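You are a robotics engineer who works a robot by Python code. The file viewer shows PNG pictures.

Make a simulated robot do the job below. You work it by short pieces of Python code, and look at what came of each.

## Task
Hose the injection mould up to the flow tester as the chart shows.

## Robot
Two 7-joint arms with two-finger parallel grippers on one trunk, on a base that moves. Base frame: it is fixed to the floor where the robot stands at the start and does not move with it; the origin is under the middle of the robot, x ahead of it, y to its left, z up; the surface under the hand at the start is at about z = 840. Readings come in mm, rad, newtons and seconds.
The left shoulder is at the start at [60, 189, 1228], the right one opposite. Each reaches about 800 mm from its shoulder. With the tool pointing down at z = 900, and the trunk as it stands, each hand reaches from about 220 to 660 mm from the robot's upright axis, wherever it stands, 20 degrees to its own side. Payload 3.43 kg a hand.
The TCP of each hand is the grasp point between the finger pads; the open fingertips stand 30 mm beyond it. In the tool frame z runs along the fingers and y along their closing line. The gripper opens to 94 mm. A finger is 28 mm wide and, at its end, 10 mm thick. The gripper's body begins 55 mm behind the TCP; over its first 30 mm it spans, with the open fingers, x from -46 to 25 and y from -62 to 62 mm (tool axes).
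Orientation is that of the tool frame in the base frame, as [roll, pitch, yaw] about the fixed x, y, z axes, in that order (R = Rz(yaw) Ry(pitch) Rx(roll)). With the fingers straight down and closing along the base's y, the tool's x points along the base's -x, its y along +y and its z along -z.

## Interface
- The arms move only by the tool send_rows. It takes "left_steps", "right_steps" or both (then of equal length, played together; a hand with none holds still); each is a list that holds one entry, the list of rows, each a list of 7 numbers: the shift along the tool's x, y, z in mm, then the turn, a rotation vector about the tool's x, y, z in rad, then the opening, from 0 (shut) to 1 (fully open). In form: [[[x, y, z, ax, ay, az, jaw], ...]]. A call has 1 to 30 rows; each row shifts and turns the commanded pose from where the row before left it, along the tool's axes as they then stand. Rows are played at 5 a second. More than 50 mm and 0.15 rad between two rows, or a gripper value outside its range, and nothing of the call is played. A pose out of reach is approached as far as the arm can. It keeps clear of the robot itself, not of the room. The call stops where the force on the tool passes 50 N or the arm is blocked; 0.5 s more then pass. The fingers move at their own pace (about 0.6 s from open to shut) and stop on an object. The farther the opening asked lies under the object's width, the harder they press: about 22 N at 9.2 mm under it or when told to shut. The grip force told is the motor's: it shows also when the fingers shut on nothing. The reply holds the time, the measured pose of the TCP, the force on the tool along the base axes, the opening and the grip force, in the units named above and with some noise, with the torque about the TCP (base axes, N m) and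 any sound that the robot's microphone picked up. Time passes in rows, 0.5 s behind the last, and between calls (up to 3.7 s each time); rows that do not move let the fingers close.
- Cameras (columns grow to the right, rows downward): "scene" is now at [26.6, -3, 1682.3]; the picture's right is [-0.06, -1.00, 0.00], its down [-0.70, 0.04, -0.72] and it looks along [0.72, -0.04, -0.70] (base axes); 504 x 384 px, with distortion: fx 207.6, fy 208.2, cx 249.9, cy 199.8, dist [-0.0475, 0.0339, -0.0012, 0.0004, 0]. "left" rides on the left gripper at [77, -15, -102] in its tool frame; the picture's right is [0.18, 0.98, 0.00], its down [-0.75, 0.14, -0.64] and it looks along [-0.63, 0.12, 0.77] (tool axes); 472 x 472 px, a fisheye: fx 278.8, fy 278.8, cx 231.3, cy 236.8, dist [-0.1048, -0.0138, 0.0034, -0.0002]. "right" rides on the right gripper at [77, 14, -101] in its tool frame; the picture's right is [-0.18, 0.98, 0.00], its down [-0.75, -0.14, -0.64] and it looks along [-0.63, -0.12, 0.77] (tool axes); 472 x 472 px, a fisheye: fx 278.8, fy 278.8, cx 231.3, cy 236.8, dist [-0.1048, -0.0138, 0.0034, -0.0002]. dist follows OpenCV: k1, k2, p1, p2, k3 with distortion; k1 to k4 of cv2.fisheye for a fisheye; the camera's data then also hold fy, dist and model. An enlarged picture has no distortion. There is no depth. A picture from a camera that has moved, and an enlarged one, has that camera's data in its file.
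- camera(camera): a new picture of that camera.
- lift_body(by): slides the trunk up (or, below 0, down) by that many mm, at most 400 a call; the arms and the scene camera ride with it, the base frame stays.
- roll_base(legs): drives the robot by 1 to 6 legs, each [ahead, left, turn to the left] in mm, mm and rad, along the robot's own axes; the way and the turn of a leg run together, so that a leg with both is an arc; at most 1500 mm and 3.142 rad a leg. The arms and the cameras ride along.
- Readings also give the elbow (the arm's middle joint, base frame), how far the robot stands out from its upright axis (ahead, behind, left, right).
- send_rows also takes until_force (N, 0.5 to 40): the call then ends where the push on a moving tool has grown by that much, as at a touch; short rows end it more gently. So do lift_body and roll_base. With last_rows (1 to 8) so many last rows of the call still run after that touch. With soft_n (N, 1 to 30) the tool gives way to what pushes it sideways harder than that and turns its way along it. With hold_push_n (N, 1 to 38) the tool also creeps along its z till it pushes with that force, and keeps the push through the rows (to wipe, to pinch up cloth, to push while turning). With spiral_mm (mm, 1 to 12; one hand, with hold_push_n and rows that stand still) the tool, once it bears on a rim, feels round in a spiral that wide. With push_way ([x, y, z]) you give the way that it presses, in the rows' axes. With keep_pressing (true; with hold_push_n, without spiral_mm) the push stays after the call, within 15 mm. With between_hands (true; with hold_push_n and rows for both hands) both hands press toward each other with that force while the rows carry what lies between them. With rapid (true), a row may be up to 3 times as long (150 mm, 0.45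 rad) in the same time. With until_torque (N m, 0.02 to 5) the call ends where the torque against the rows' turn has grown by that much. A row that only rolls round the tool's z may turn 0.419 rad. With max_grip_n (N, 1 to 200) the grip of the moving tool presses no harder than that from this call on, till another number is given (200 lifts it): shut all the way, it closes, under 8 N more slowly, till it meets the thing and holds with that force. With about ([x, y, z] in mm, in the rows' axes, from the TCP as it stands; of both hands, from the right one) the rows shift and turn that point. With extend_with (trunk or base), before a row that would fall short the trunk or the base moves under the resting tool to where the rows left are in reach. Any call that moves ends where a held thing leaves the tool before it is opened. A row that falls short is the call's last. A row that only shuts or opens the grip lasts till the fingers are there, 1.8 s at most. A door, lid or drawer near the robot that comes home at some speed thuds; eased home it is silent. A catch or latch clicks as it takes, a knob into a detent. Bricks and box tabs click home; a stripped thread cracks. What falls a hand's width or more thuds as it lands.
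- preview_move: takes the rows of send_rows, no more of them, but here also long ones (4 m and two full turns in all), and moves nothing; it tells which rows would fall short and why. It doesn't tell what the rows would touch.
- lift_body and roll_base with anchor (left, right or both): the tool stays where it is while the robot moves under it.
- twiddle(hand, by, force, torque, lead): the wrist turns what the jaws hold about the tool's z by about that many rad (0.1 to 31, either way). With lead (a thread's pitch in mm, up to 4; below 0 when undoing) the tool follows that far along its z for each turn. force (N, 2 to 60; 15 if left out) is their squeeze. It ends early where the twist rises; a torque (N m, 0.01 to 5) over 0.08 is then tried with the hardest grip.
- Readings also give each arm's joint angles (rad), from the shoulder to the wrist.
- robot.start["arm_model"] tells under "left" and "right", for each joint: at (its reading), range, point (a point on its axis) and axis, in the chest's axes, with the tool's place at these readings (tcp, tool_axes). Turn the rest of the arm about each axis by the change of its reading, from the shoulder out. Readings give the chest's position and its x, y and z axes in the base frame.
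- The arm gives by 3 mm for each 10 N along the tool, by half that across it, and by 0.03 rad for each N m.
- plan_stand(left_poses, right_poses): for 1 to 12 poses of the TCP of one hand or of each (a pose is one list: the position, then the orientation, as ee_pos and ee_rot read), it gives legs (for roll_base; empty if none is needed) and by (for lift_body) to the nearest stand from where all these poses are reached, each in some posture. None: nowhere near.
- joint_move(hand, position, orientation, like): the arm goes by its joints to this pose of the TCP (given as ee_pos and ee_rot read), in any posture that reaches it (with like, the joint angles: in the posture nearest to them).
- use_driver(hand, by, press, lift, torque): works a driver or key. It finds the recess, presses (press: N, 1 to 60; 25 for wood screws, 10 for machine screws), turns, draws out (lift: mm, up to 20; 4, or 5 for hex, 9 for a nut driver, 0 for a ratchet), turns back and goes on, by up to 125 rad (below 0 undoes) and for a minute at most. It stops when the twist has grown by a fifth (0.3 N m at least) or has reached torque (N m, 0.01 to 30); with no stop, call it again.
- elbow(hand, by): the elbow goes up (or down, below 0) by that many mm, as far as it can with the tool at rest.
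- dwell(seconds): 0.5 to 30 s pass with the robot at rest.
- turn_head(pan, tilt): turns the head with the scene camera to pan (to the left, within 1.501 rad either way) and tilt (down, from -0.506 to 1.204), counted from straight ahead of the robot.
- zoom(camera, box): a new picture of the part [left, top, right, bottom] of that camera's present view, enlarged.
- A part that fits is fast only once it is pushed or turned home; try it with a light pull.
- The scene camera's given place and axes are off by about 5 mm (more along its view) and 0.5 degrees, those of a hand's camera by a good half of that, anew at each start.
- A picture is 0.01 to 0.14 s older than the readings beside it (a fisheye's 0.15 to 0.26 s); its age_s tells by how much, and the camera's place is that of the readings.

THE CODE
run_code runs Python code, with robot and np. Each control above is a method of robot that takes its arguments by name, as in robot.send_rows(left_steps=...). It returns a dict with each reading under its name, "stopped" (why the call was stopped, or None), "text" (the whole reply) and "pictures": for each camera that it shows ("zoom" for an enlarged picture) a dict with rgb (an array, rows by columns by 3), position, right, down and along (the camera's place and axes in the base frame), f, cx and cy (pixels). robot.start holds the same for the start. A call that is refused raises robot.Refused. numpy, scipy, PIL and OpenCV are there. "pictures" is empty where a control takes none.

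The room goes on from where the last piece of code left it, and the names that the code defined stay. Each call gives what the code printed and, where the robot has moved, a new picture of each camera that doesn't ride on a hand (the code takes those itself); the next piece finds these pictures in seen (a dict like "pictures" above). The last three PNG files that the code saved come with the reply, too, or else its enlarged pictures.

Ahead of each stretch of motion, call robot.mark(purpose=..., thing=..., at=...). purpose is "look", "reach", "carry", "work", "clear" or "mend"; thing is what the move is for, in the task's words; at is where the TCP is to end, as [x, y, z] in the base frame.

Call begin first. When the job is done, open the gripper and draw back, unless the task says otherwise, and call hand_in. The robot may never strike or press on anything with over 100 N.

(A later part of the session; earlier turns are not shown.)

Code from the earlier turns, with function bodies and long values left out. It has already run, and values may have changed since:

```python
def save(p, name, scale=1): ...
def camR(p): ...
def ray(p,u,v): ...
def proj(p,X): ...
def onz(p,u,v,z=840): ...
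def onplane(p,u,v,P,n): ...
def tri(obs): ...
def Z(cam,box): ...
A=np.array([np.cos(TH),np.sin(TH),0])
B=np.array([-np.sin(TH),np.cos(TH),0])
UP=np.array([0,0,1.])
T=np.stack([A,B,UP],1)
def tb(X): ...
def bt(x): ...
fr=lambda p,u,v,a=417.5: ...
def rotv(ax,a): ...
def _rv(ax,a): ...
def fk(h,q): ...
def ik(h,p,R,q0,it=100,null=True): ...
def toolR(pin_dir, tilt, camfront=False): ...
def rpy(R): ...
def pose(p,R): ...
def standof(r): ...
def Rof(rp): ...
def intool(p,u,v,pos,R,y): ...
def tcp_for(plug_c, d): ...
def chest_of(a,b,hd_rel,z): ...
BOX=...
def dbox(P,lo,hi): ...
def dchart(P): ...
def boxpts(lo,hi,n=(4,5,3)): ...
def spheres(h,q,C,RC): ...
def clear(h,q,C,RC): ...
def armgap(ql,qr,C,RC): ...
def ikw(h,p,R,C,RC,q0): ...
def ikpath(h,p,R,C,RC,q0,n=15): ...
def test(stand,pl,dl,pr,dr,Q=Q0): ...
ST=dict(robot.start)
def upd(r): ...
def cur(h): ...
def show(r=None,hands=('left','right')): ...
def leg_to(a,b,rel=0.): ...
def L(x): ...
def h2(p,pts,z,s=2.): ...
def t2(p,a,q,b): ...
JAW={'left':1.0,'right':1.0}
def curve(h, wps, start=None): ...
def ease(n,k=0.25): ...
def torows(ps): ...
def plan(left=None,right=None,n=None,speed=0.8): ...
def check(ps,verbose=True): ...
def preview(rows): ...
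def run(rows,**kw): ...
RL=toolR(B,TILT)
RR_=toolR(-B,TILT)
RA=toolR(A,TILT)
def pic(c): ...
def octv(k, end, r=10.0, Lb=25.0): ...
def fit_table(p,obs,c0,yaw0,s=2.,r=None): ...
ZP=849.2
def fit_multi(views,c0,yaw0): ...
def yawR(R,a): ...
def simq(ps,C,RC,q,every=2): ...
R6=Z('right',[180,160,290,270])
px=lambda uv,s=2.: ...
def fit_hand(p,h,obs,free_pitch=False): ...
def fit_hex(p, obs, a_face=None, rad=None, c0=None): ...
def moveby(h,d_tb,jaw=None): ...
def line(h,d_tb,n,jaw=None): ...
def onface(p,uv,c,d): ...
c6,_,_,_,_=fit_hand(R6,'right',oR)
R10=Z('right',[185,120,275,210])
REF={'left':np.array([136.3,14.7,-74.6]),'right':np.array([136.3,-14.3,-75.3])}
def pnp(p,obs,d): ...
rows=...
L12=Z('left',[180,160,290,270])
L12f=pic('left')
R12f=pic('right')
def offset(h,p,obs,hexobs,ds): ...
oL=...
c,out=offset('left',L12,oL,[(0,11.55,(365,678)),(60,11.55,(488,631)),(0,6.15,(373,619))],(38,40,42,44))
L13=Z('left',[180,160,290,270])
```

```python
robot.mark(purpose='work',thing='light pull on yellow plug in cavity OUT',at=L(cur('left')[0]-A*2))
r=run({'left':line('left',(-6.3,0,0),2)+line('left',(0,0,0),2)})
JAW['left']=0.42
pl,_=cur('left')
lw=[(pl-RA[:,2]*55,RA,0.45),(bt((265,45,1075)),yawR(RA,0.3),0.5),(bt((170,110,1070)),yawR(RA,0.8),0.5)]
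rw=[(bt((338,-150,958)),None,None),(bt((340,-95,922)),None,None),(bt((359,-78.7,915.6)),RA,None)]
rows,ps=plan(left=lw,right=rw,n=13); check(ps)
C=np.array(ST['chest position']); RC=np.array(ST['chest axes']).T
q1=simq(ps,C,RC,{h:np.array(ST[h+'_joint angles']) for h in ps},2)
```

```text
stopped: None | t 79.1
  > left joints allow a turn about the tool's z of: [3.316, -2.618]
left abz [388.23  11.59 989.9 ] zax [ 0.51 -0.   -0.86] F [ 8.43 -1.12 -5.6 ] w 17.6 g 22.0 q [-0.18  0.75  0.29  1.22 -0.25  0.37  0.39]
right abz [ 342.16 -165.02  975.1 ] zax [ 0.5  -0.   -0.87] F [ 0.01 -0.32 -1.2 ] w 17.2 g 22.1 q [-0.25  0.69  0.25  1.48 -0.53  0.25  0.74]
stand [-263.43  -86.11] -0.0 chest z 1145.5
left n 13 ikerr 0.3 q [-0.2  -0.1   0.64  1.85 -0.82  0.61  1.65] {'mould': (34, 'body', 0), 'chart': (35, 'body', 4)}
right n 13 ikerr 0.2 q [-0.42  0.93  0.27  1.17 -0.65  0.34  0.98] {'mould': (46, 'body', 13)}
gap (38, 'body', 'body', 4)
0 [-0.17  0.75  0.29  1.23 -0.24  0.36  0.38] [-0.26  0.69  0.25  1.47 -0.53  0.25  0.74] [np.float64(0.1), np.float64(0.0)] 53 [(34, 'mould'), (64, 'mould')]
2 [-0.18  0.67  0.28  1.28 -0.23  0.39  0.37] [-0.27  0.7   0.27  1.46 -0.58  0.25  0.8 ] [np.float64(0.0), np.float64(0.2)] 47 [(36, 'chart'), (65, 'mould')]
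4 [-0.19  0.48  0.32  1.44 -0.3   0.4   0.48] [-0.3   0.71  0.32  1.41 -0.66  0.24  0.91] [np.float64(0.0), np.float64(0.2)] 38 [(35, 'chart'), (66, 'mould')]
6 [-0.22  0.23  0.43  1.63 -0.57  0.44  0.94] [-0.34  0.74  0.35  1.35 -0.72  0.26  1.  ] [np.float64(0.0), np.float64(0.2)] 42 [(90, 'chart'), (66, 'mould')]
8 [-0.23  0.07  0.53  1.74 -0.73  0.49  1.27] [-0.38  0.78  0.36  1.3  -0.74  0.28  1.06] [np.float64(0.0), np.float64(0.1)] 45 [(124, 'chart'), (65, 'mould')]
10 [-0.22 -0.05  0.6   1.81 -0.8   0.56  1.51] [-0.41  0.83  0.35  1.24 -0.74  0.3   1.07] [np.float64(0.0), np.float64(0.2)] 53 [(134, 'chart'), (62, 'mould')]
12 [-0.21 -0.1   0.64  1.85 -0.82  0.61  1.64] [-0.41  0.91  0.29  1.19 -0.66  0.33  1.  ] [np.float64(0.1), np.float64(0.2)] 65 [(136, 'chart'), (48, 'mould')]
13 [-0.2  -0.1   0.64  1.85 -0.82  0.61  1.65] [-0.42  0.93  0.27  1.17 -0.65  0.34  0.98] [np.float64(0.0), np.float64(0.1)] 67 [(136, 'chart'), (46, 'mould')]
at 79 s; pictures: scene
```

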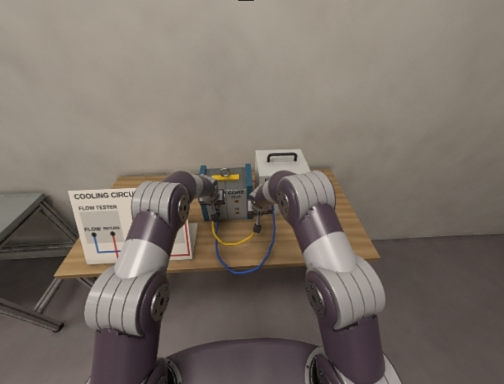

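```python
rows['left']=line('left',(2.5,0,1),2,0.42)+rows['left']; rows['right']=line('right',(0,0,0),2,0.)+rows['right']
robot.mark(purpose='carry',thing='yellow hose plug to core IN',at=L(bt((359,-78.7,915.6))))
r=run(rows)
R14=Z('right',[180,160,290,270]); save(R14,'a.png',2); R14f=pic('right'); save(R14f,'b.png',2); save(Z('scene',[185,165,325,285]),'c.png',2)
```

```text
stopped: None | t 82.4
  > left joints allow a turn about the tool's z of: [4.712, -1.396]
  > right joints allow a turn about the tool's z of: [2.269, -4.014]
left abz [ 171.3   110.92 1073.6 ] zax [ 0.34  0.36 -0.87] F [-0.14  0.37  0.  ] w 46.4 g 0.1 q [-0.2  -0.09  0.63  1.83 -0.79  0.63  1.62]
right abz [357.11 -78.51 914.9 ] zax [ 0.5  -0.   -0.87] F [ 0.27 -1.29 -0.4 ] w 17.2 g 21.8 q [-0.41  0.93  0.28  1.16 -0.63  0.34  0.96]
stand [-263.56  -86.05] -0.0 chest z 1145.1
at 82 s; pictures: scene, a.png, b.png, c.png
```

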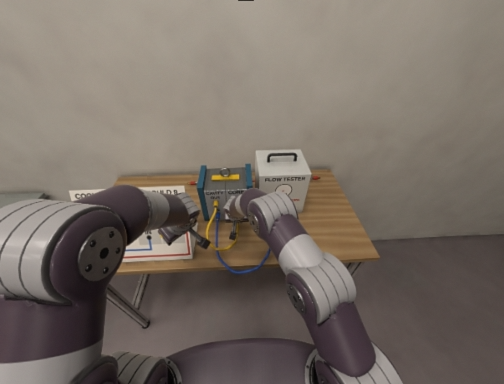

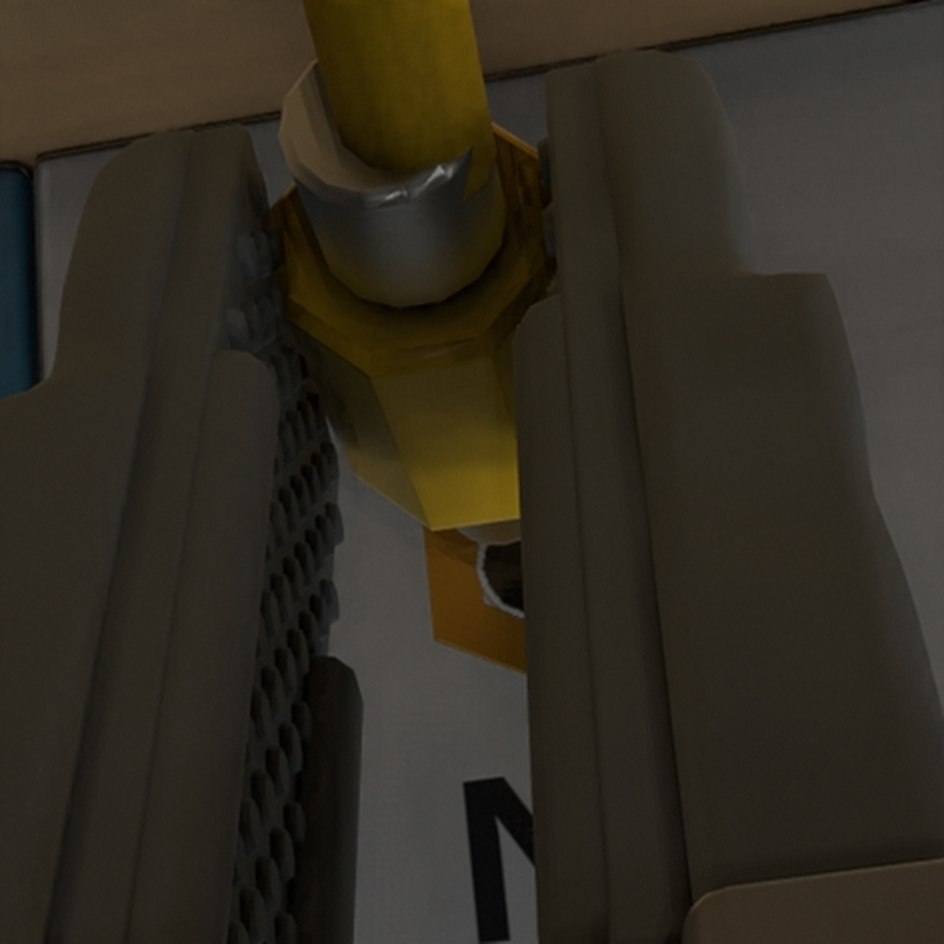

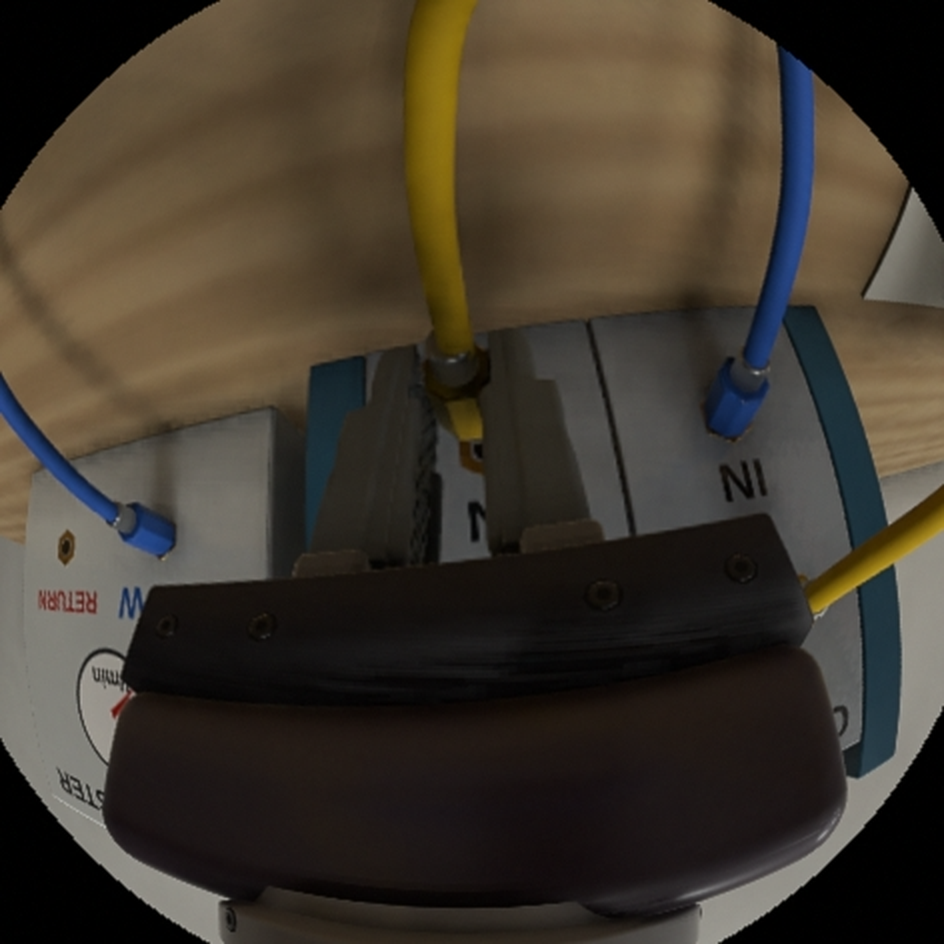

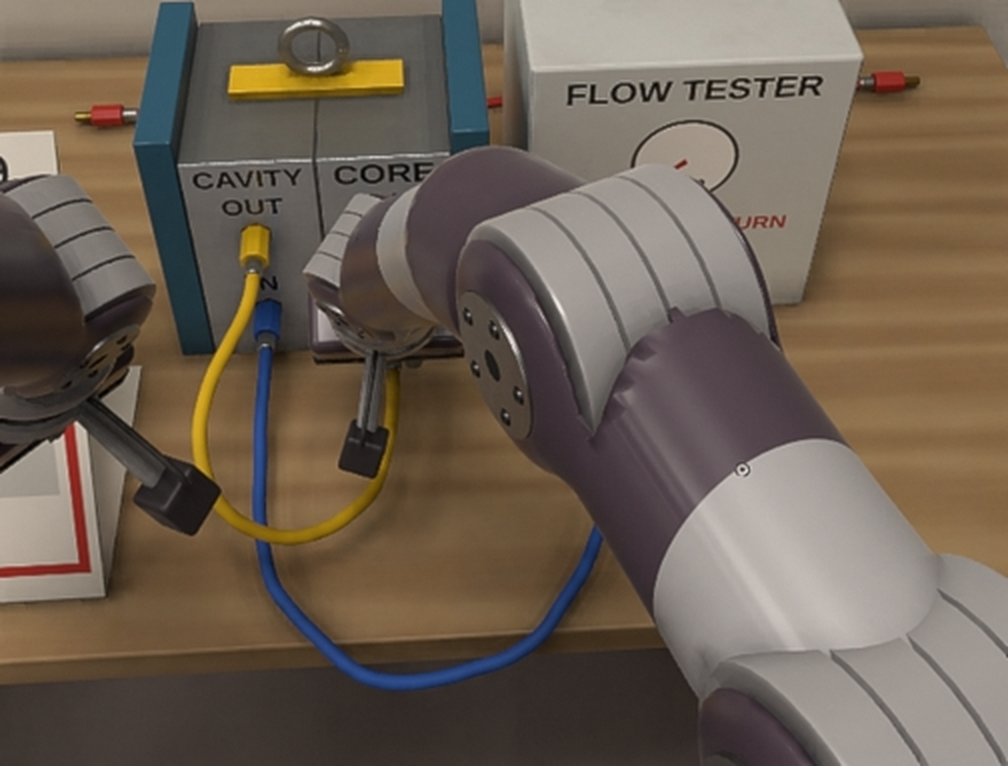

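```python
oR=[(3,-1,(372,376)),(2,-1,(491,356)),(3,1,(431,530)),(4,1,(355,475)),(4,-1,(279,313)),(5,-1,(272,208)),(0,-1,(540,154))]
c,out=offset('right',R14,oR,[(-60,11.55,(435,640)),(-60,6.15,(485,601))],(40,42,44,46))
print([tb(onz(R14,*px(uv))-c) for uv in [(45,157),(125,142),(510,75),(700,42),(900,7)]])
print('ref R6',[tb(onz(R6,*px(uv))-c6) for uv in [(5,155),(480,72),(860,2)]])
```

```text
right plug [377.26 -78.93 888.98] from cam [137.06 -15.   -75.92] err 2.1 pitch -0.7
40 [40.    2.04  1.4 ] [40.    1.93  1.24]
42 [42.    1.78  0.62] [42.    1.72  0.43]
44 [44.    1.52 -0.16] [44.    1.51 -0.38]
46 [46.    1.26 -0.93] [46.    1.3  -1.19]
[array([ 43.03, -41.49, -48.98]), array([ 42.85, -33.48, -48.98]), array([ 42.78,   3.82, -48.98]), array([ 42.75,  21.66, -48.98]), array([ 42.69,  40.05, -48.98])]
ref R6 [array([ 54.01, -48.2 , -56.71]), array([ 54.22,   0.56, -56.71]), array([ 53.8 ,  37.91, -56.71])]
at 82 s; pictures: none, as the robot has not moved
```

```python
robot.mark(purpose='work',thing='yellow hose plug into core IN',at=L(cur('right')[0]+bt((28,1.7,0.7))))
r=run({'right':line('right',(4,1.7,0.7),1)+line('right',(44,0,0),11)},until_force=25)
save(Z('right',[180,160,290,270]),'a.png',2)
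```

```text
stopped: stopped in row 11 (right hand): the force on the tool changed by as much as was asked; the commanded pose now lies on the row's line, as far along as the tool got | t 85.2
  > right joints allow a turn about the tool's z of: [2.269, -3.665]
  > heard: snap
  > stopped in row 11 (right hand): the force on the tool changed by as much as was asked; the commanded pose now lies on the row's line, as far along as the tool got
left abz [ 169.37  110.94 1074.8 ] zax [ 0.34  0.36 -0.87] F [0.55 0.53 0.7 ] w 46.4 g 0.0 q [-0.2  -0.09  0.63  1.83 -0.79  0.63  1.62]
right abz [385.54 -78.02 914.9 ] zax [ 0.47 -0.01 -0.88] F [-6.3  -2.57  3.8 ] w 17.2 g 21.9 q [-0.39  1.08  0.15  1.02 -0.43  0.47  0.74]
stand [-263.33  -86.07] -0.0 chest z 1144.7
at 85 s; pictures: scene, a.png
```

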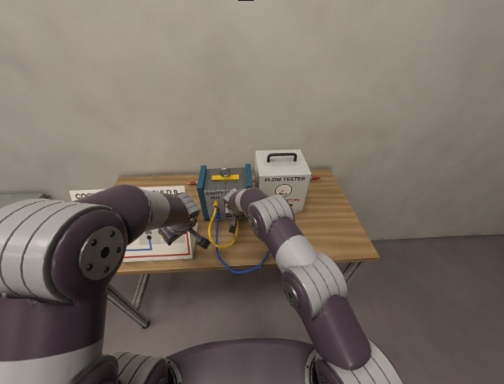

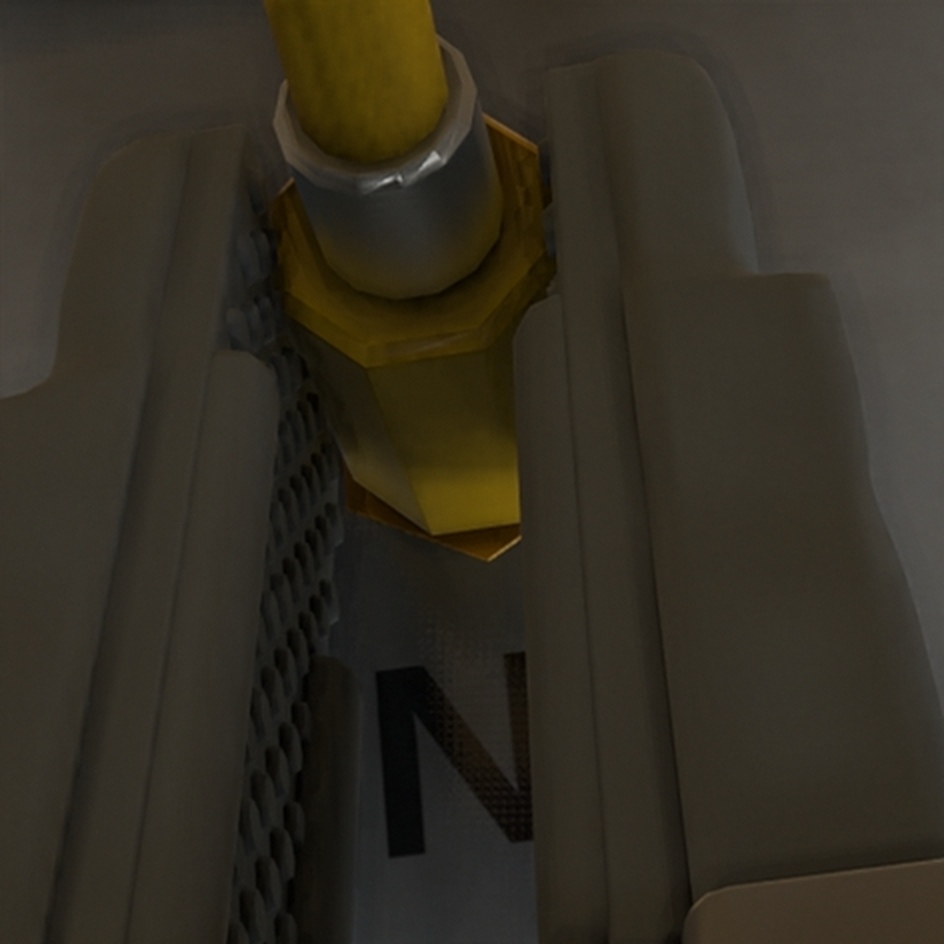

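```python
robot.mark(purpose='work',thing='light pull on yellow plug in core IN',at=L(cur('right')[0]-A*2))
r=run({'right':line('right',(-5.8,0,0),2)+line('right',(0,0,0),2)})
assert tb(ST['right_ft_force'])[0]>2.5
JAW['right']=0.42; pr,_=cur('right')
rows,ps=plan(right=[(pr-RA[:,2]*55,RA,0.42),(bt((290,-115,1020)),yawR(RA,-0.15),0.45),(bt((165,-260,1040)),yawR(RA,-0.9),0.45)]); check(ps)
rows['right']=line('right',(1.5,0,0),2,0.42)+rows['right']
robot.mark(purpose='clear',thing='yellow hose',at=L(bt((165,-260,1040))))
r=run(rows)
Z15=Z('scene',[185,165,325,285]); save(Z15,'a.png',2)
```

```text
stopped: None | t 86.0
  > right joints allow a turn about the tool's z of: [2.269, -3.665]
left abz [ 171.9   110.18 1073.9 ] zax [ 0.34  0.36 -0.87] F [ 0.42 -0.27 -0.5 ] w 46.4 g 0.0 q [-0.21 -0.1   0.63  1.84 -0.79  0.63  1.62]
right abz [385.22 -78.03 914.5 ] zax [ 0.48 -0.01 -0.88] F [ 7.69 -2.57 -1.1 ] w 17.2 g 21.7 q [-0.39  1.06  0.17  1.04 -0.47  0.44  0.78]
stand [-263.43  -86.11] -0.0 chest z 1145.3
right n 13 ikerr 0.2 q [-0.31  0.03  0.61  1.84 -0.88  0.66  1.92] {'mould': (18, 'body', 0), 'tester': (53, 'body', 0)}
gap (63, 'body', 'L4', 5)
stopped: None | t 91.0
  > right joints allow a turn about the tool's z of: [1.222, -4.887]
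left abz [ 169.96  109.67 1075.3 ] zax [ 0.34  0.36 -0.87] F [ 0.13 -0.91  0.4 ] w 46.4 g 0.1 q [-0.2  -0.09  0.63  1.83 -0.79  0.63  1.62]
right abz [ 164.6  -260.34 1041.6 ] zax [ 0.3  -0.39 -0.87] F [ 0.08 -0.5   0.5 ] w 42.3 g 0.0 q [-0.3   0.02  0.63  1.83 -0.86  0.66  1.89]
stand [-263.56  -86.05] -0.0 chest z 1145.9
at 91 s; pictures: scene, a.png
```

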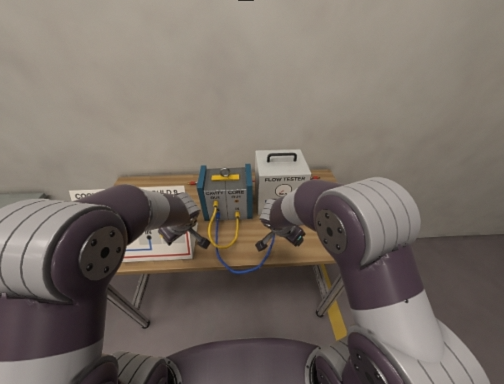

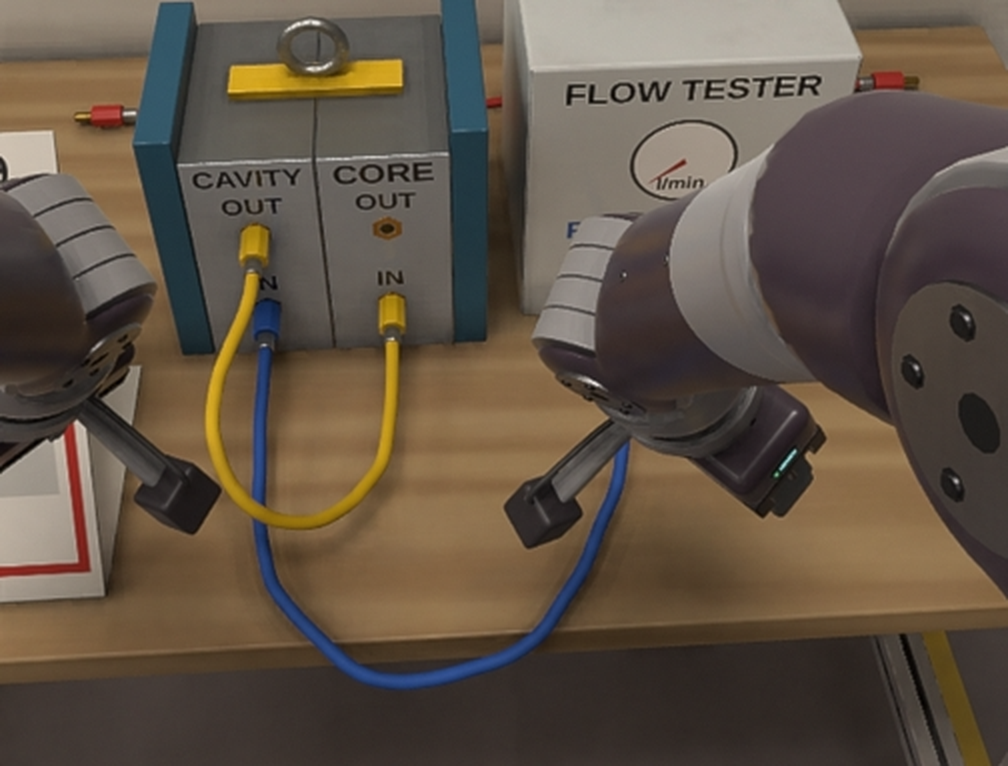

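```python
print('red',h2(Z15,[(108,116),(886,82)],849), 'loop',h2(Z15,[(405,682)],845),h2(Z15,[(405,682)],825),'edge',h2(Z15,[(150,650),(800,613)],840))
print('tester',h2(Z15,[(800,302)],840),h2(Z15,[(532,71),(862,59)],1081))
BOX['tester']=((440,-397,840),(642,-173,1082)); BOX['handle']=((520,-350,1080),(560,-220,1125)); BOX['eye']=((470,-70,1030),(530,0,1095)); BOX['mould']=((417,-149,840),(581,81,1040))
Qn={h:np.array(ST[h+'_joint angles']) for h in ('left','right')}
for st in [(200,-200,0,1340),(210,-300,0,1330),(220,-340,0,1300)]:
    test(st,(696,172,849),B,(699,-522,849),-B,Qn)
for st in [(195,-120,0,1360),(195,-100,0,1340)]:
    test(st,(696,172,849),B,(640,-330,1240),-B,Qn)
for st in [(195,220,0,1360)]:
    test(st,(690,625,880),B,(692,-72,849),-B,Qn)
```

```text
red [array([685.03, 174.94, 849.  ]), array([ 690.37, -532.25,  849.  ])] loop [array([138.04, -76.02, 845.  ])] [array([148.05, -75.57, 825.  ])] edge [array([171.25,  81.58, 840.  ]), array([ 171.26, -327.3 ,  840.  ])]
tester [array([ 433.99, -391.29,  840.  ])] [array([ 428.26, -173.14, 1081.  ]), array([ 427.69, -387.93, 1081.  ])]
stand (200, -200, 0, 1340)
   left [ 0.14  1.38  0.62  0.65 -0.95  0.65  2.25] 0.1 0.1 {'mould': (53, 'body'), 'table': (58, 'cam'), 'wall': (42, 'body')}
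   right [ 0.03  1.4   0.56  0.72 -0.93  0.68  2.34] 0.0 0.0 {'tester': (-10, 'L4'), 'table': (58, 'cam'), 'wall': (39, 'body'), 'handle': (56, 'L4')}
   gap (248, 'L0', 'L0')
stand (210, -300, 0, 1330)
   left [ 0.36  1.41  0.56  0.64 -1.    0.59  2.08] 0.1 0.1 {'mould': (53, 'body'), 'table': (58, 'cam'), 'wall': (42, 'body')}
   right [-0.2   1.35  0.58  0.76 -0.81  0.75  2.45] 0.0 0.0 {'tester': (-8, 'L4'), 'table': (58, 'cam'), 'wall': (39, 'body'), 'handle': (65, 'L4')}
   gap (244, 'L0', 'L1')
stand (220, -340, 0, 1300)
   left [ 0.45  1.3   0.58  0.7  -1.02  0.56  2.01] 0.1 0.1 {'mould': (53, 'body'), 'table': (58, 'cam'), 'wall': (42, 'body')}
   right [-0.29  1.22  0.62  0.85 -0.76  0.77  2.5 ] 0.0 0.0 {'tester': (-7, 'L4'), 'table': (58, 'cam'), 'wall': (39, 'body')}
   gap (237, 'L0', 'L1')
stand (195, -120, 0, 1360)
   left [-0.04  1.49  0.55  0.59 -0.85  0.73  2.32] 0.1 0.1 {'mould': (53, 'body'), 'table': (58, 'cam'), 'wall': (42, 'body')}
   right [-0.24  0.63 -0.22  2.01 -0.64  0.93  2.25] 8.0 8.0 {}
   gap (185, 'L3', 'cam')
stand (195, -100, 0, 1340)
   left [-0.09  1.4   0.6   0.65 -0.83  0.74  2.35] 0.0 0.0 {'mould': (53, 'body'), 'table': (58, 'cam'), 'wall': (42, 'body')}
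   right [-0.19  0.5  -0.07  1.95 -0.64  0.93  2.19] 12.0 12.0 {}
   gap (188, 'L3', 'cam')
stand (195, 220, 0, 1360)
   left [ 0.21  1.35  0.62  0.66 -0.98  0.63  2.2 ] 0.1 0.1 {'wall': (48, 'body')}
   right [-0.04  1.48  0.52  0.67 -0.88  0.7   2.36] 0.1 0.1 {'mould': (49, 'body'), 'table': (58, 'cam'), 'wall': (46, 'body')}
   gap (248, 'L0', 'L0')
at 91 s; pictures: none, as the robot has not moved
```

```python
gl=tcp_for(bt((696.5,172.5,ZP)),B)
robot.mark(purpose='reach',thing='red hose left plug',at=L(gl))
r=upd(robot.lift_body(by=205)); show(r)
r=upd(robot.roll_base(legs=[leg_to(190,-118)])); show(r)
hl=gl+UP*35-B*8
rows,ps=plan(left=[(bt((685,135,1100)),yawR(RL,-0.2),0.47),(hl,RL,0.45)]); check(ps); preview(rows)
```

```text
stopped: None | t 93.8
left abz [ 169.78  110.13 1277.9 ] zax [ 0.34  0.36 -0.87] F [-0.22 -0.83  0.3 ] w 46.4 g 0.1 q [-0.2  -0.09  0.63  1.83 -0.79  0.64  1.61]
right abz [ 166.25 -260.47 1246.3 ] zax [ 0.3  -0.39 -0.87] F [1.   0.48 0.  ] w 42.3 g 0.1 q [-0.3   0.04  0.59  1.85 -0.86  0.66  1.89]
stand [-263.56  -86.05] -0.0 chest z 1348.7
stopped: None | t 97.2
left abz [ 625.7    76.89 1279.  ] zax [ 0.34  0.36 -0.87] F [ 0.3   0.33 -0.3 ] w 46.4 g 0.2 q [-0.2  -0.09  0.63  1.83 -0.79  0.64  1.61]
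right abz [ 618.91 -293.86 1246.6 ] zax [ 0.3  -0.39 -0.87] F [ 0.25 -0.66 -0.7 ] w 42.3 g 0.0 q [-0.3   0.04  0.59  1.85 -0.86  0.66  1.89]
stand [ 191.88 -118.29] -0.2 chest z 1348.8
left n 13 ikerr 0.2 q [-0.05  1.27  0.64  0.75 -0.86  0.71  2.36] {'mould': (50, 'body', 9), 'wall': (42, 'body', 11)}
gap (112, 'cam', 'cam', 0)
preview: every row is in reach
at 97 s; pictures: scene
```

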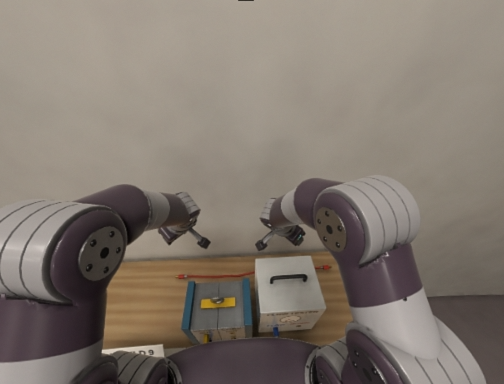

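```python
r=run(rows)
L16=Z('left',[185,120,275,210]); save(L16,'a.png',2)
```

```text
stopped: None | t 100.3
  > left joints allow a turn about the tool's z of: [5.411, -0.698]
left abz [695.46 147.28 908.8 ] zax [-0.    0.5  -0.87] F [ 0.53 -0.55  0.6 ] w 43.2 g 0.0 q [-0.05  1.26  0.66  0.73 -0.86  0.72  2.35]
right abz [ 618.43 -292.87 1247.1 ] zax [ 0.3  -0.39 -0.87] F [-0.19 -0.92  0.  ] w 42.3 g 0.0 q [-0.31  0.03  0.59  1.85 -0.86  0.66  1.89]
stand [ 191.79 -118.33] -0.2 chest z 1348.8
at 100 s; pictures: scene, a.png
```

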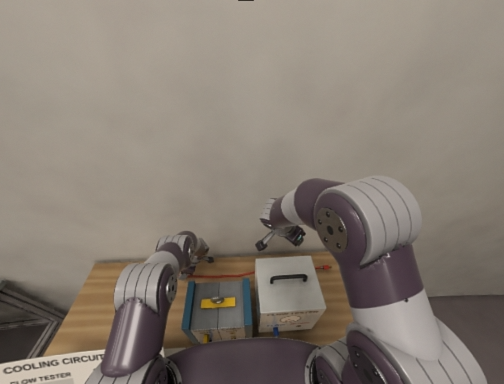

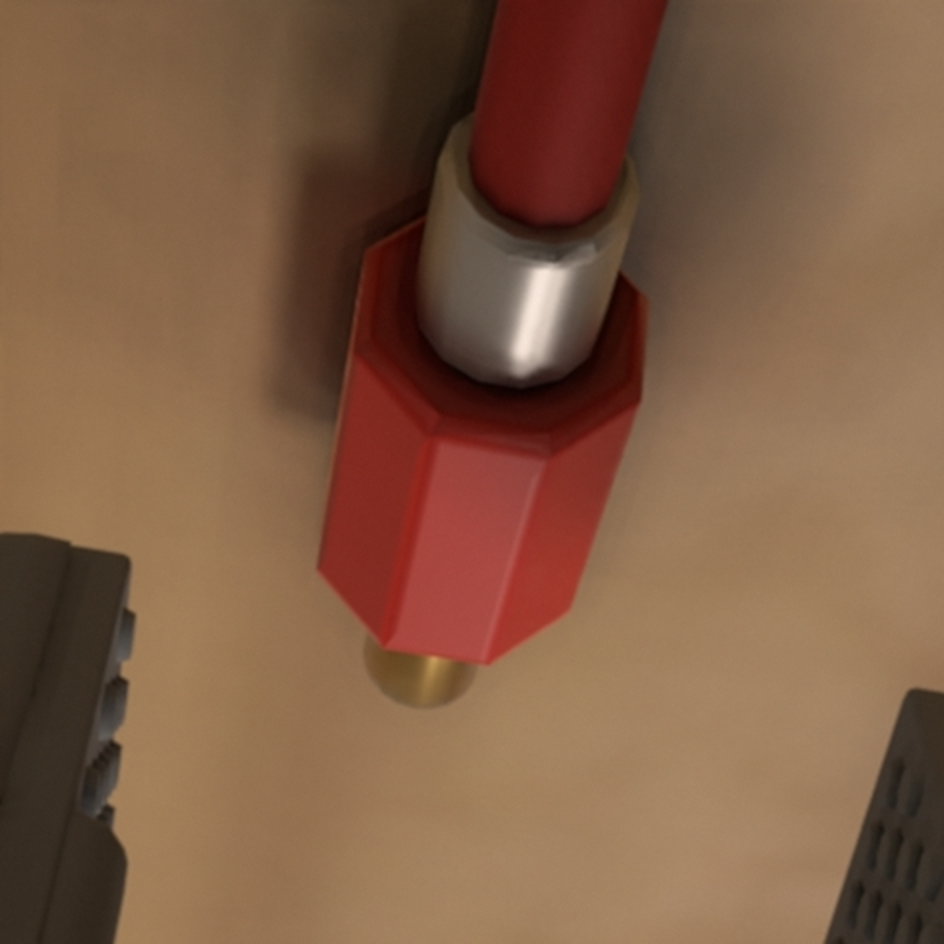

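```python
oL=[(3,-1,(429,436)),(2,-1,(549,455)),(3,1,(386,646)),(2,1,(489,664)),(4,-1,(355,352)),(1,-1,(640,403)),(4,1,(317,568)),(1,1,(570,610)),(5,-1,(366,249)),(0,-1,(649,300))]
c,rel,yw,e,R=pnp(L16,oL,B); mv=R@(rel-REF['left']); t_=cur('left')[0]+mv
print(tb(c),rel,yw,e,'move',tb(mv),'target',tb(t_))
assert e<2 and abs(t_[2]-875)<2 and abs(yw)<4
t_[2]=874.7
rows,ps=plan(left=[(t_,None,0.38)],n=4)
rows['left']+=[[0,0,0,0,0,0,0.38],[0,0,0,0,0,0,0.0],[0,0,0,0,0,0,0.0]]
r=run(rows)
L17=Z('left',[180,160,290,270]); save(L17,'a.png',2)
```

```text
[696.63 175.15 850.67] [ 146.47   12.86 -108.73] 0.40394980403954645 0.7405559837461158 move [  1.84  10.17 -34.13] target [697.31 157.45 874.67]
stopped: None | t 102.3
  > left joints allow a turn about the tool's z of: [5.411, -0.873]
left abz [698.33 157.32 874.3 ] zax [ 0.    0.5  -0.87] F [-0.27  0.43  0.2 ] w 17.5 g 21.6 q [-0.03  1.43  0.58  0.62 -0.85  0.72  2.32]
right abz [ 618.52 -292.83 1247.1 ] zax [ 0.3  -0.39 -0.87] F [ 0.47 -0.68  0.1 ] w 42.3 g 0.0 q [-0.31  0.03  0.59  1.85 -0.86  0.66  1.89]
stand [ 191.79 -118.33] -0.2 chest z 1348.8
at 102 s; pictures: scene, a.png
```

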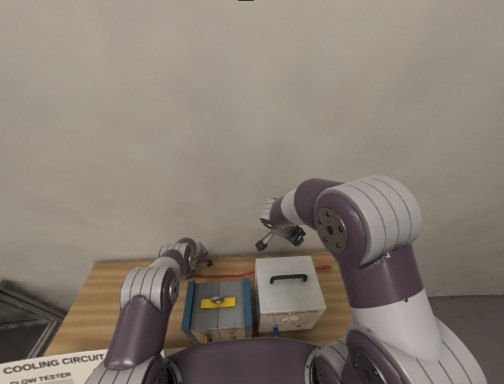

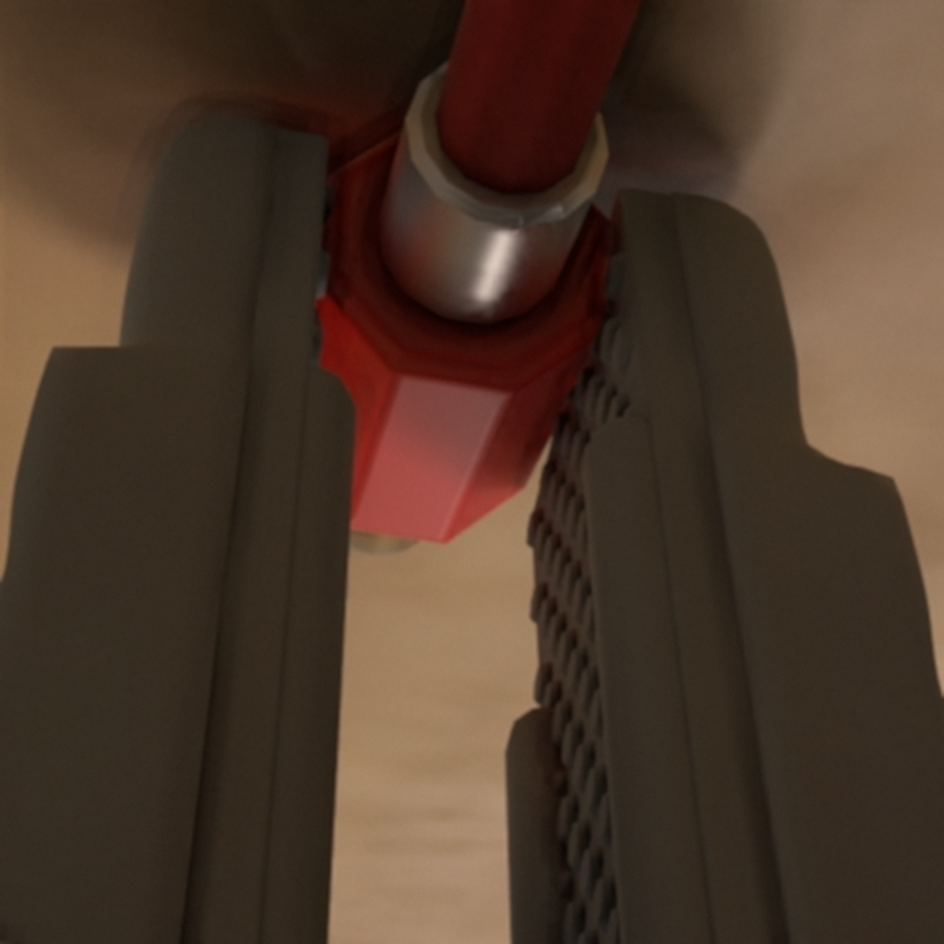

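```python
rows,ps=plan(left=[(bt((696,175,902)),None,None),(bt((688,290,920)),None,None)],n=6); check(ps)
robot.mark(purpose='carry',thing='red hose, drawn out from behind the tester',at=L(bt((686,625,920))))
r=run(rows)
C2,RC2=chest_of(188,217,0,1349)
print([{k:v for k,v in clear(h,np.array(ST[h+'_joint angles']),C2,RC2).items() if v[0]<130} for h in ('left','right')])
r=upd(robot.roll_base(legs=[leg_to(188,217)])); show(r)
R18f=pic('right'); save(R18f,'b.png',2); Z18=Z('scene',[150,215,370,345]); save(Z18,'a.png',2)
```

```text
left n 6 ikerr 0.0 q [ 0.27  1.25  0.65  0.73 -0.99  0.61  2.16] {'mould': (53, 'body', 2), 'table': (59, 'cam', 0), 'wall': (40, 'body', 0)}
gap (162, 'L2', 'cam', 0)
stopped: None | t 104.0
  > left joints allow a turn about the tool's z of: [5.411, -1.047]
left abz [687.63 290.72 920.9 ] zax [ 0.    0.5  -0.87] F [-0.42 -0.58  0.3 ] w 17.5 g 22.2 q [ 0.27  1.24  0.67  0.72 -0.99  0.61  2.16]
right abz [ 618.53 -292.3  1247.2 ] zax [ 0.3  -0.39 -0.87] F [-0.36 -0.46  0.8 ] w 42.3 g 0.0 q [-0.31  0.03  0.59  1.85 -0.86  0.66  1.89]
stand [ 191.79 -118.33] -0.2 chest z 1348.6
[{'table': (108, 'cam'), 'wall': (57, 'body'), 'chart': (114, 'L0')}, {}]
stopped: None | t 106.8
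left abz [682.25 630.35 921.1 ] zax [-0.    0.5  -0.87] F [0.88 0.22 0.2 ] w 17.5 g 21.4 q [ 0.27  1.24  0.67  0.72 -0.99  0.61  2.16]
right abz [ 612.92   45.11 1247.4 ] zax [ 0.31 -0.39 -0.87] F [-0.07  0.19  0.8 ] w 42.3 g 0.1 q [-0.31  0.03  0.59  1.85 -0.86  0.66  1.89]
stand [183.33 215.24] 0.4 chest z 1348.7
at 107 s; pictures: scene, b.png, a.png
```

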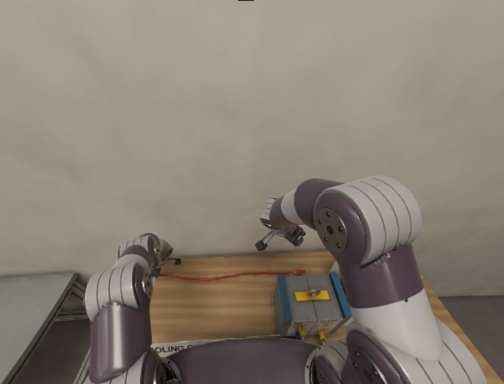

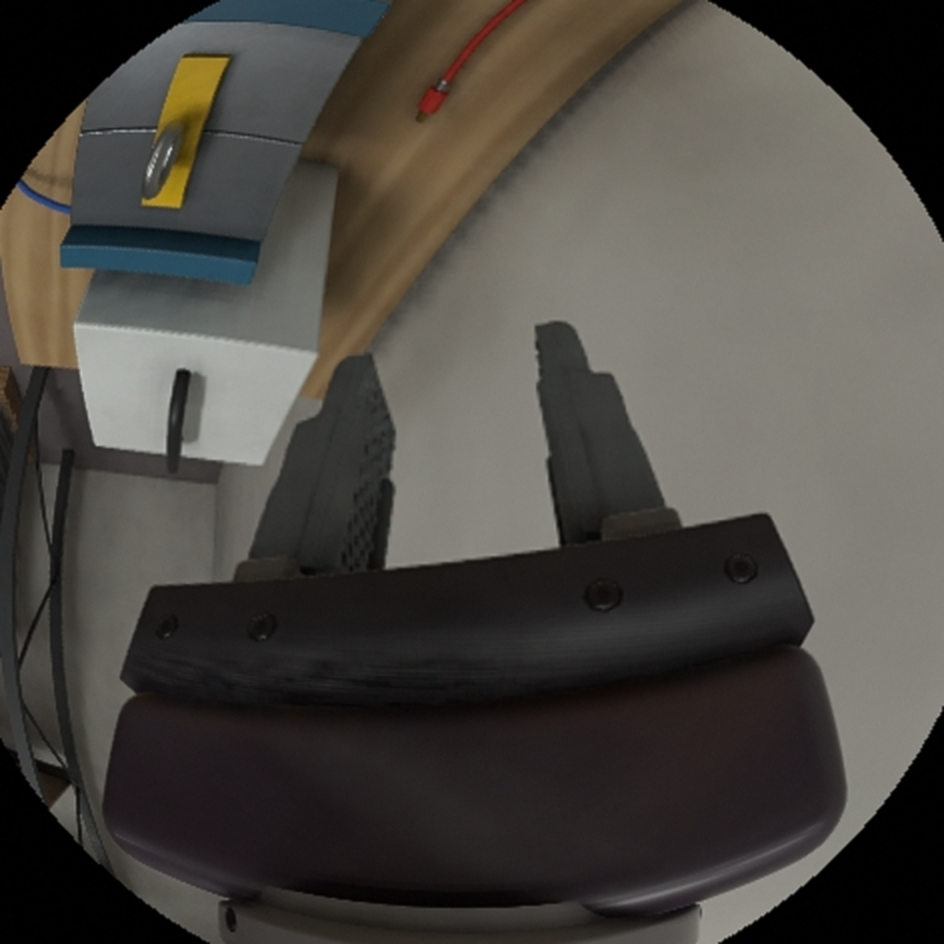

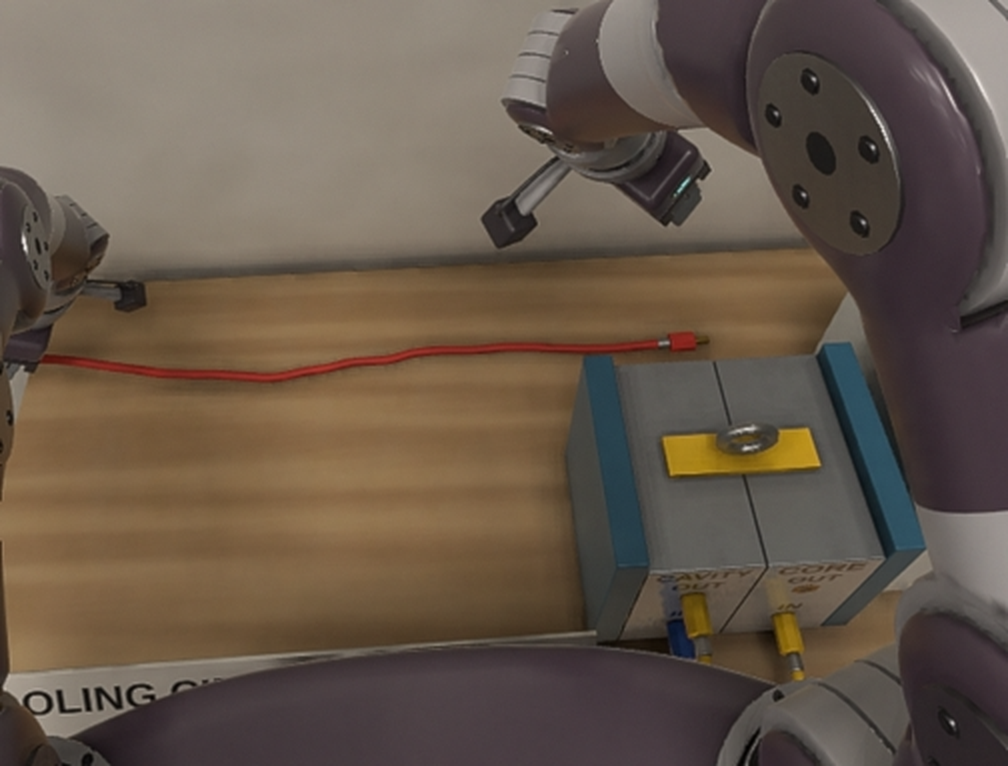

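```python
pts=h2(R18f,[(443,86),(432,101),(419,120)],ZP); print(pts,h2(Z18,[(663,344),(682,341),(708,339)],ZP))
c=pts[1]; assert 670<c[0]<715 and -100<c[1]<-30
gr=tcp_for(bt((c[0],c[1],ZP)),-B); hr=gr+UP*35+B*8
rows,ps=plan(right=[(bt((c[0]-8,c[1]+45,1100)),yawR(RR_,0.18),0.45),(hr,RR_,0.45)]); check(ps); preview(rows)
robot.mark(purpose='reach',thing='red hose right plug',at=L(gr))
r=run(rows)
R19=Z('right',[185,120,275,210]); save(R19,'a.png',2)
```

```text
[array([682.83, -40.22, 849.2 ]), array([682.89, -60.92, 849.2 ]), array([683.28, -87.17, 849.2 ])] [array([672.51, -37.55, 849.2 ]), array([674.68, -58.76, 849.2 ]), array([675.29, -87.36, 849.2 ])]
right n 12 ikerr 0.2 q [-0.09  1.28  0.58  0.86 -0.89  0.7   2.43] {'mould': (36, 'body', 8), 'wall': (55, 'body', 10)}
gap (242, 'L2', 'cam', 0)
preview: every row is in reach
stopped: None | t 109.9
  > right joints allow a turn about the tool's z of: [0.698, -5.585]
left abz [682.18 628.83 920.  ] zax [-0.    0.5  -0.87] F [ 0.07 -0.19 -0.6 ] w 17.5 g 22.0 q [ 0.27  1.23  0.67  0.72 -0.99  0.61  2.16]
right abz [686.18 -34.91 909.4 ] zax [-0.   -0.5  -0.87] F [-0.23 -0.51 -0.1 ] w 42.3 g 0.0 q [-0.09  1.27  0.6   0.83 -0.88  0.7   2.42]
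stand [183.33 215.24] 0.4 chest z 1349.5
at 110 s; pictures: scene, a.png
```

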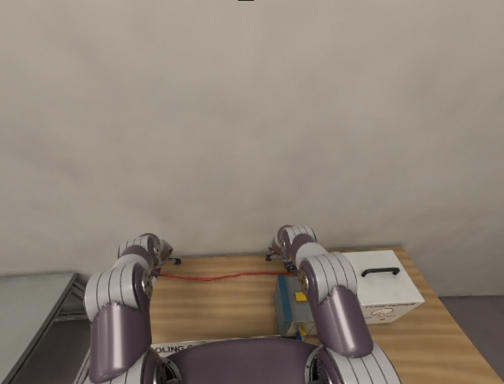

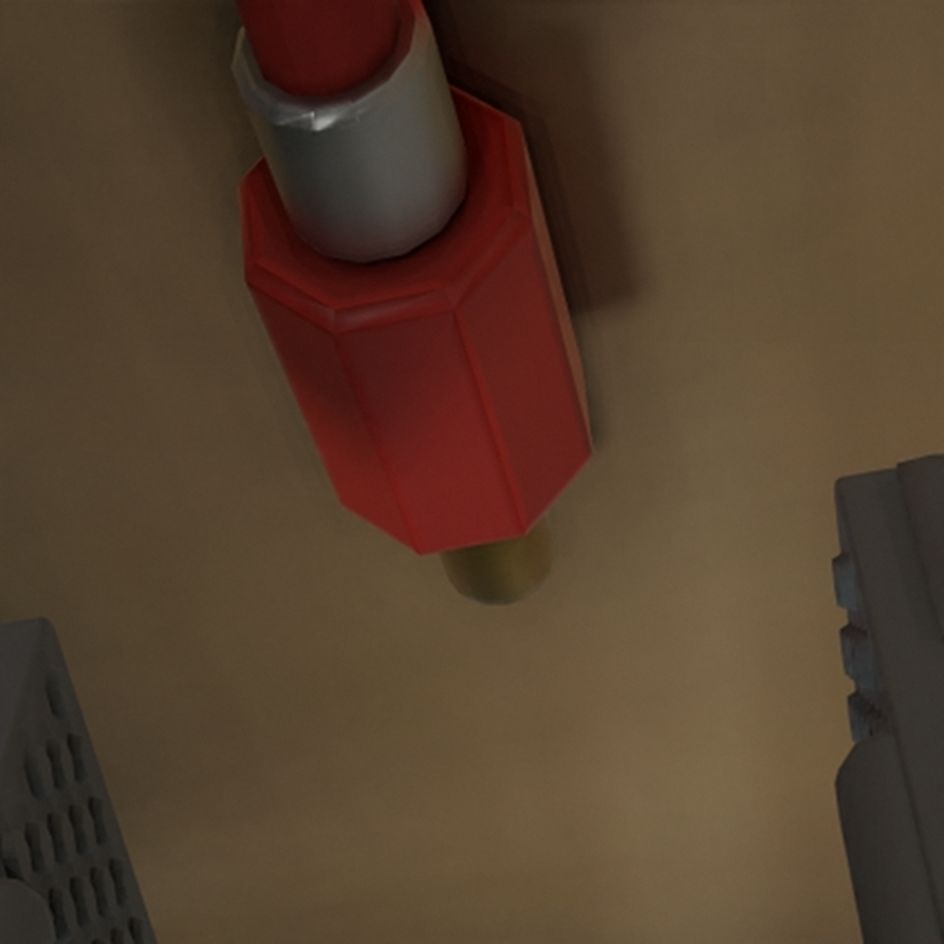

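```python
oR=[(3,-1,(336,333)),(2,-1,(456,309)),(3,1,(421,554)),(2,1,(524,534)),(4,-1,(246,281)),(1,-1,(531,216)),(4,1,(342,504)),(1,1,(593,452)),(5,-1,(241,181)),(0,-1,(521,123))]
c,rel,yw,e,R=pnp(R19,oR,-B); mv=R@(rel-REF['right']); t_=cur('right')[0]+mv
print(tb(c),rel,yw,e,'move',tb(mv),'target',tb(t_))
assert e<2.5 and abs(t_[2]-874.5)<2.5 and abs(yw)<6
t_[2]=874.4
rows,ps=plan(right=[(t_,yawR(RR_,np.radians(yw)),0.38)],n=4)
rows['right']+=[[0,0,0,0,0,0,0.38],[0,0,0,0,0,0,0.0],[0,0,0,0,0,0,0.0]]
r=run(rows)
R20=Z('right',[180,160,290,270]); save(R20,'a.png',2)
```

```text
[683.61 -59.52 842.23] [ 142.01  -16.44 -115.47] 1.8550636580394297 0.7503018268771919 move [ -2.14  -5.71 -40.17] target [684.04 -40.61 869.23]
Traceback (most recent call last):
  File "code64", line 5, in <module>
    assert e<2.5 and abs(t_[2]-874.5)<2.5 and abs(yw)<6
           ^^^^^^^^^^^^^^^^^^^^^^^^^^^^^^^^^^^^^^^^^^^^
AssertionError
at 110 s; pictures: none, as the robot has not moved
```

```python
print(R19['age_s'],tb(R19['position']),T.T@R19['along']*100, tb(R10['position']),T.T@R10['along']*100)
R19b=Z('right',[185,120,275,210]); save(R19b,'a.png',2)
print(R19b['age_s'],tb(R19b['position']),T.T@R19b['along']*100, np.abs(R19b['rgb'].astype(float)-R19['rgb']).mean())
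print(fit_table(R19,oR,(684,-60),-np.pi/2))
```

```text
0.238 [700.05  82.48 957.7 ] [-11.87 -93.03 -34.73] [564.62 286.8  960.2 ] [-11.62 -92.94 -35.01]
0.238 [700.05  82.48 957.7 ] [-11.87 -93.03 -34.73] 5.873146186440678
(array([684.52, -51.65,  -1.54,  23.28,   9.4 ]), np.float64(-88.18213567745958), np.float64(0.6838847848917161))
at 110 s; pictures: a.png
```

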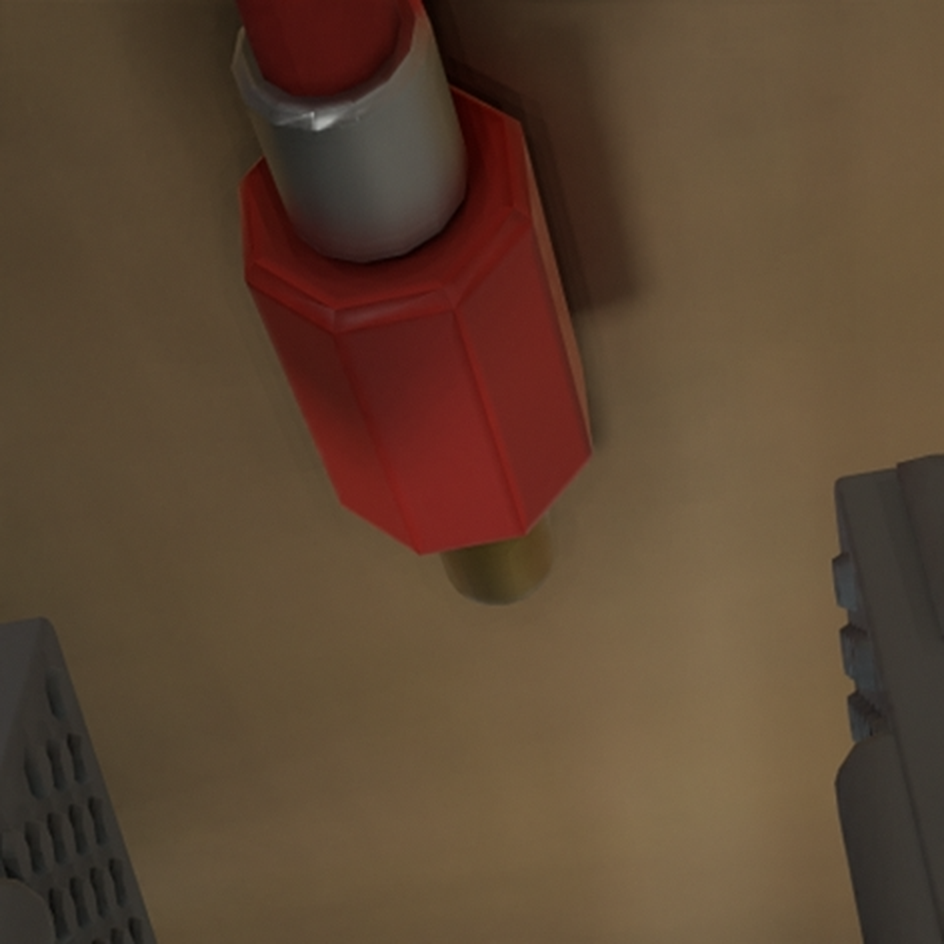

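```python
r=upd(robot.dwell(seconds=0.5)); show(r,('right',))
R19b=Z('right',[185,120,275,210]); save(R19b,'a.png',2)
print(tb(R19b['position']),T.T@R19b['along']*100)
```

```text
stopped: None | t 110.4
right abz [686.05 -34.85 909.3 ] zax [-0.   -0.5  -0.87] F [-0.12 -0.26 -0.2 ] w 42.3 g 0.1 q [-0.09  1.26  0.6   0.83 -0.88  0.7   2.43]
stand [183.33 215.24] 0.4 chest z 1349.5
[700.24  82.24 959.3 ] [-11.67 -93.08 -34.65]
at 110 s; pictures: scene, a.png
```

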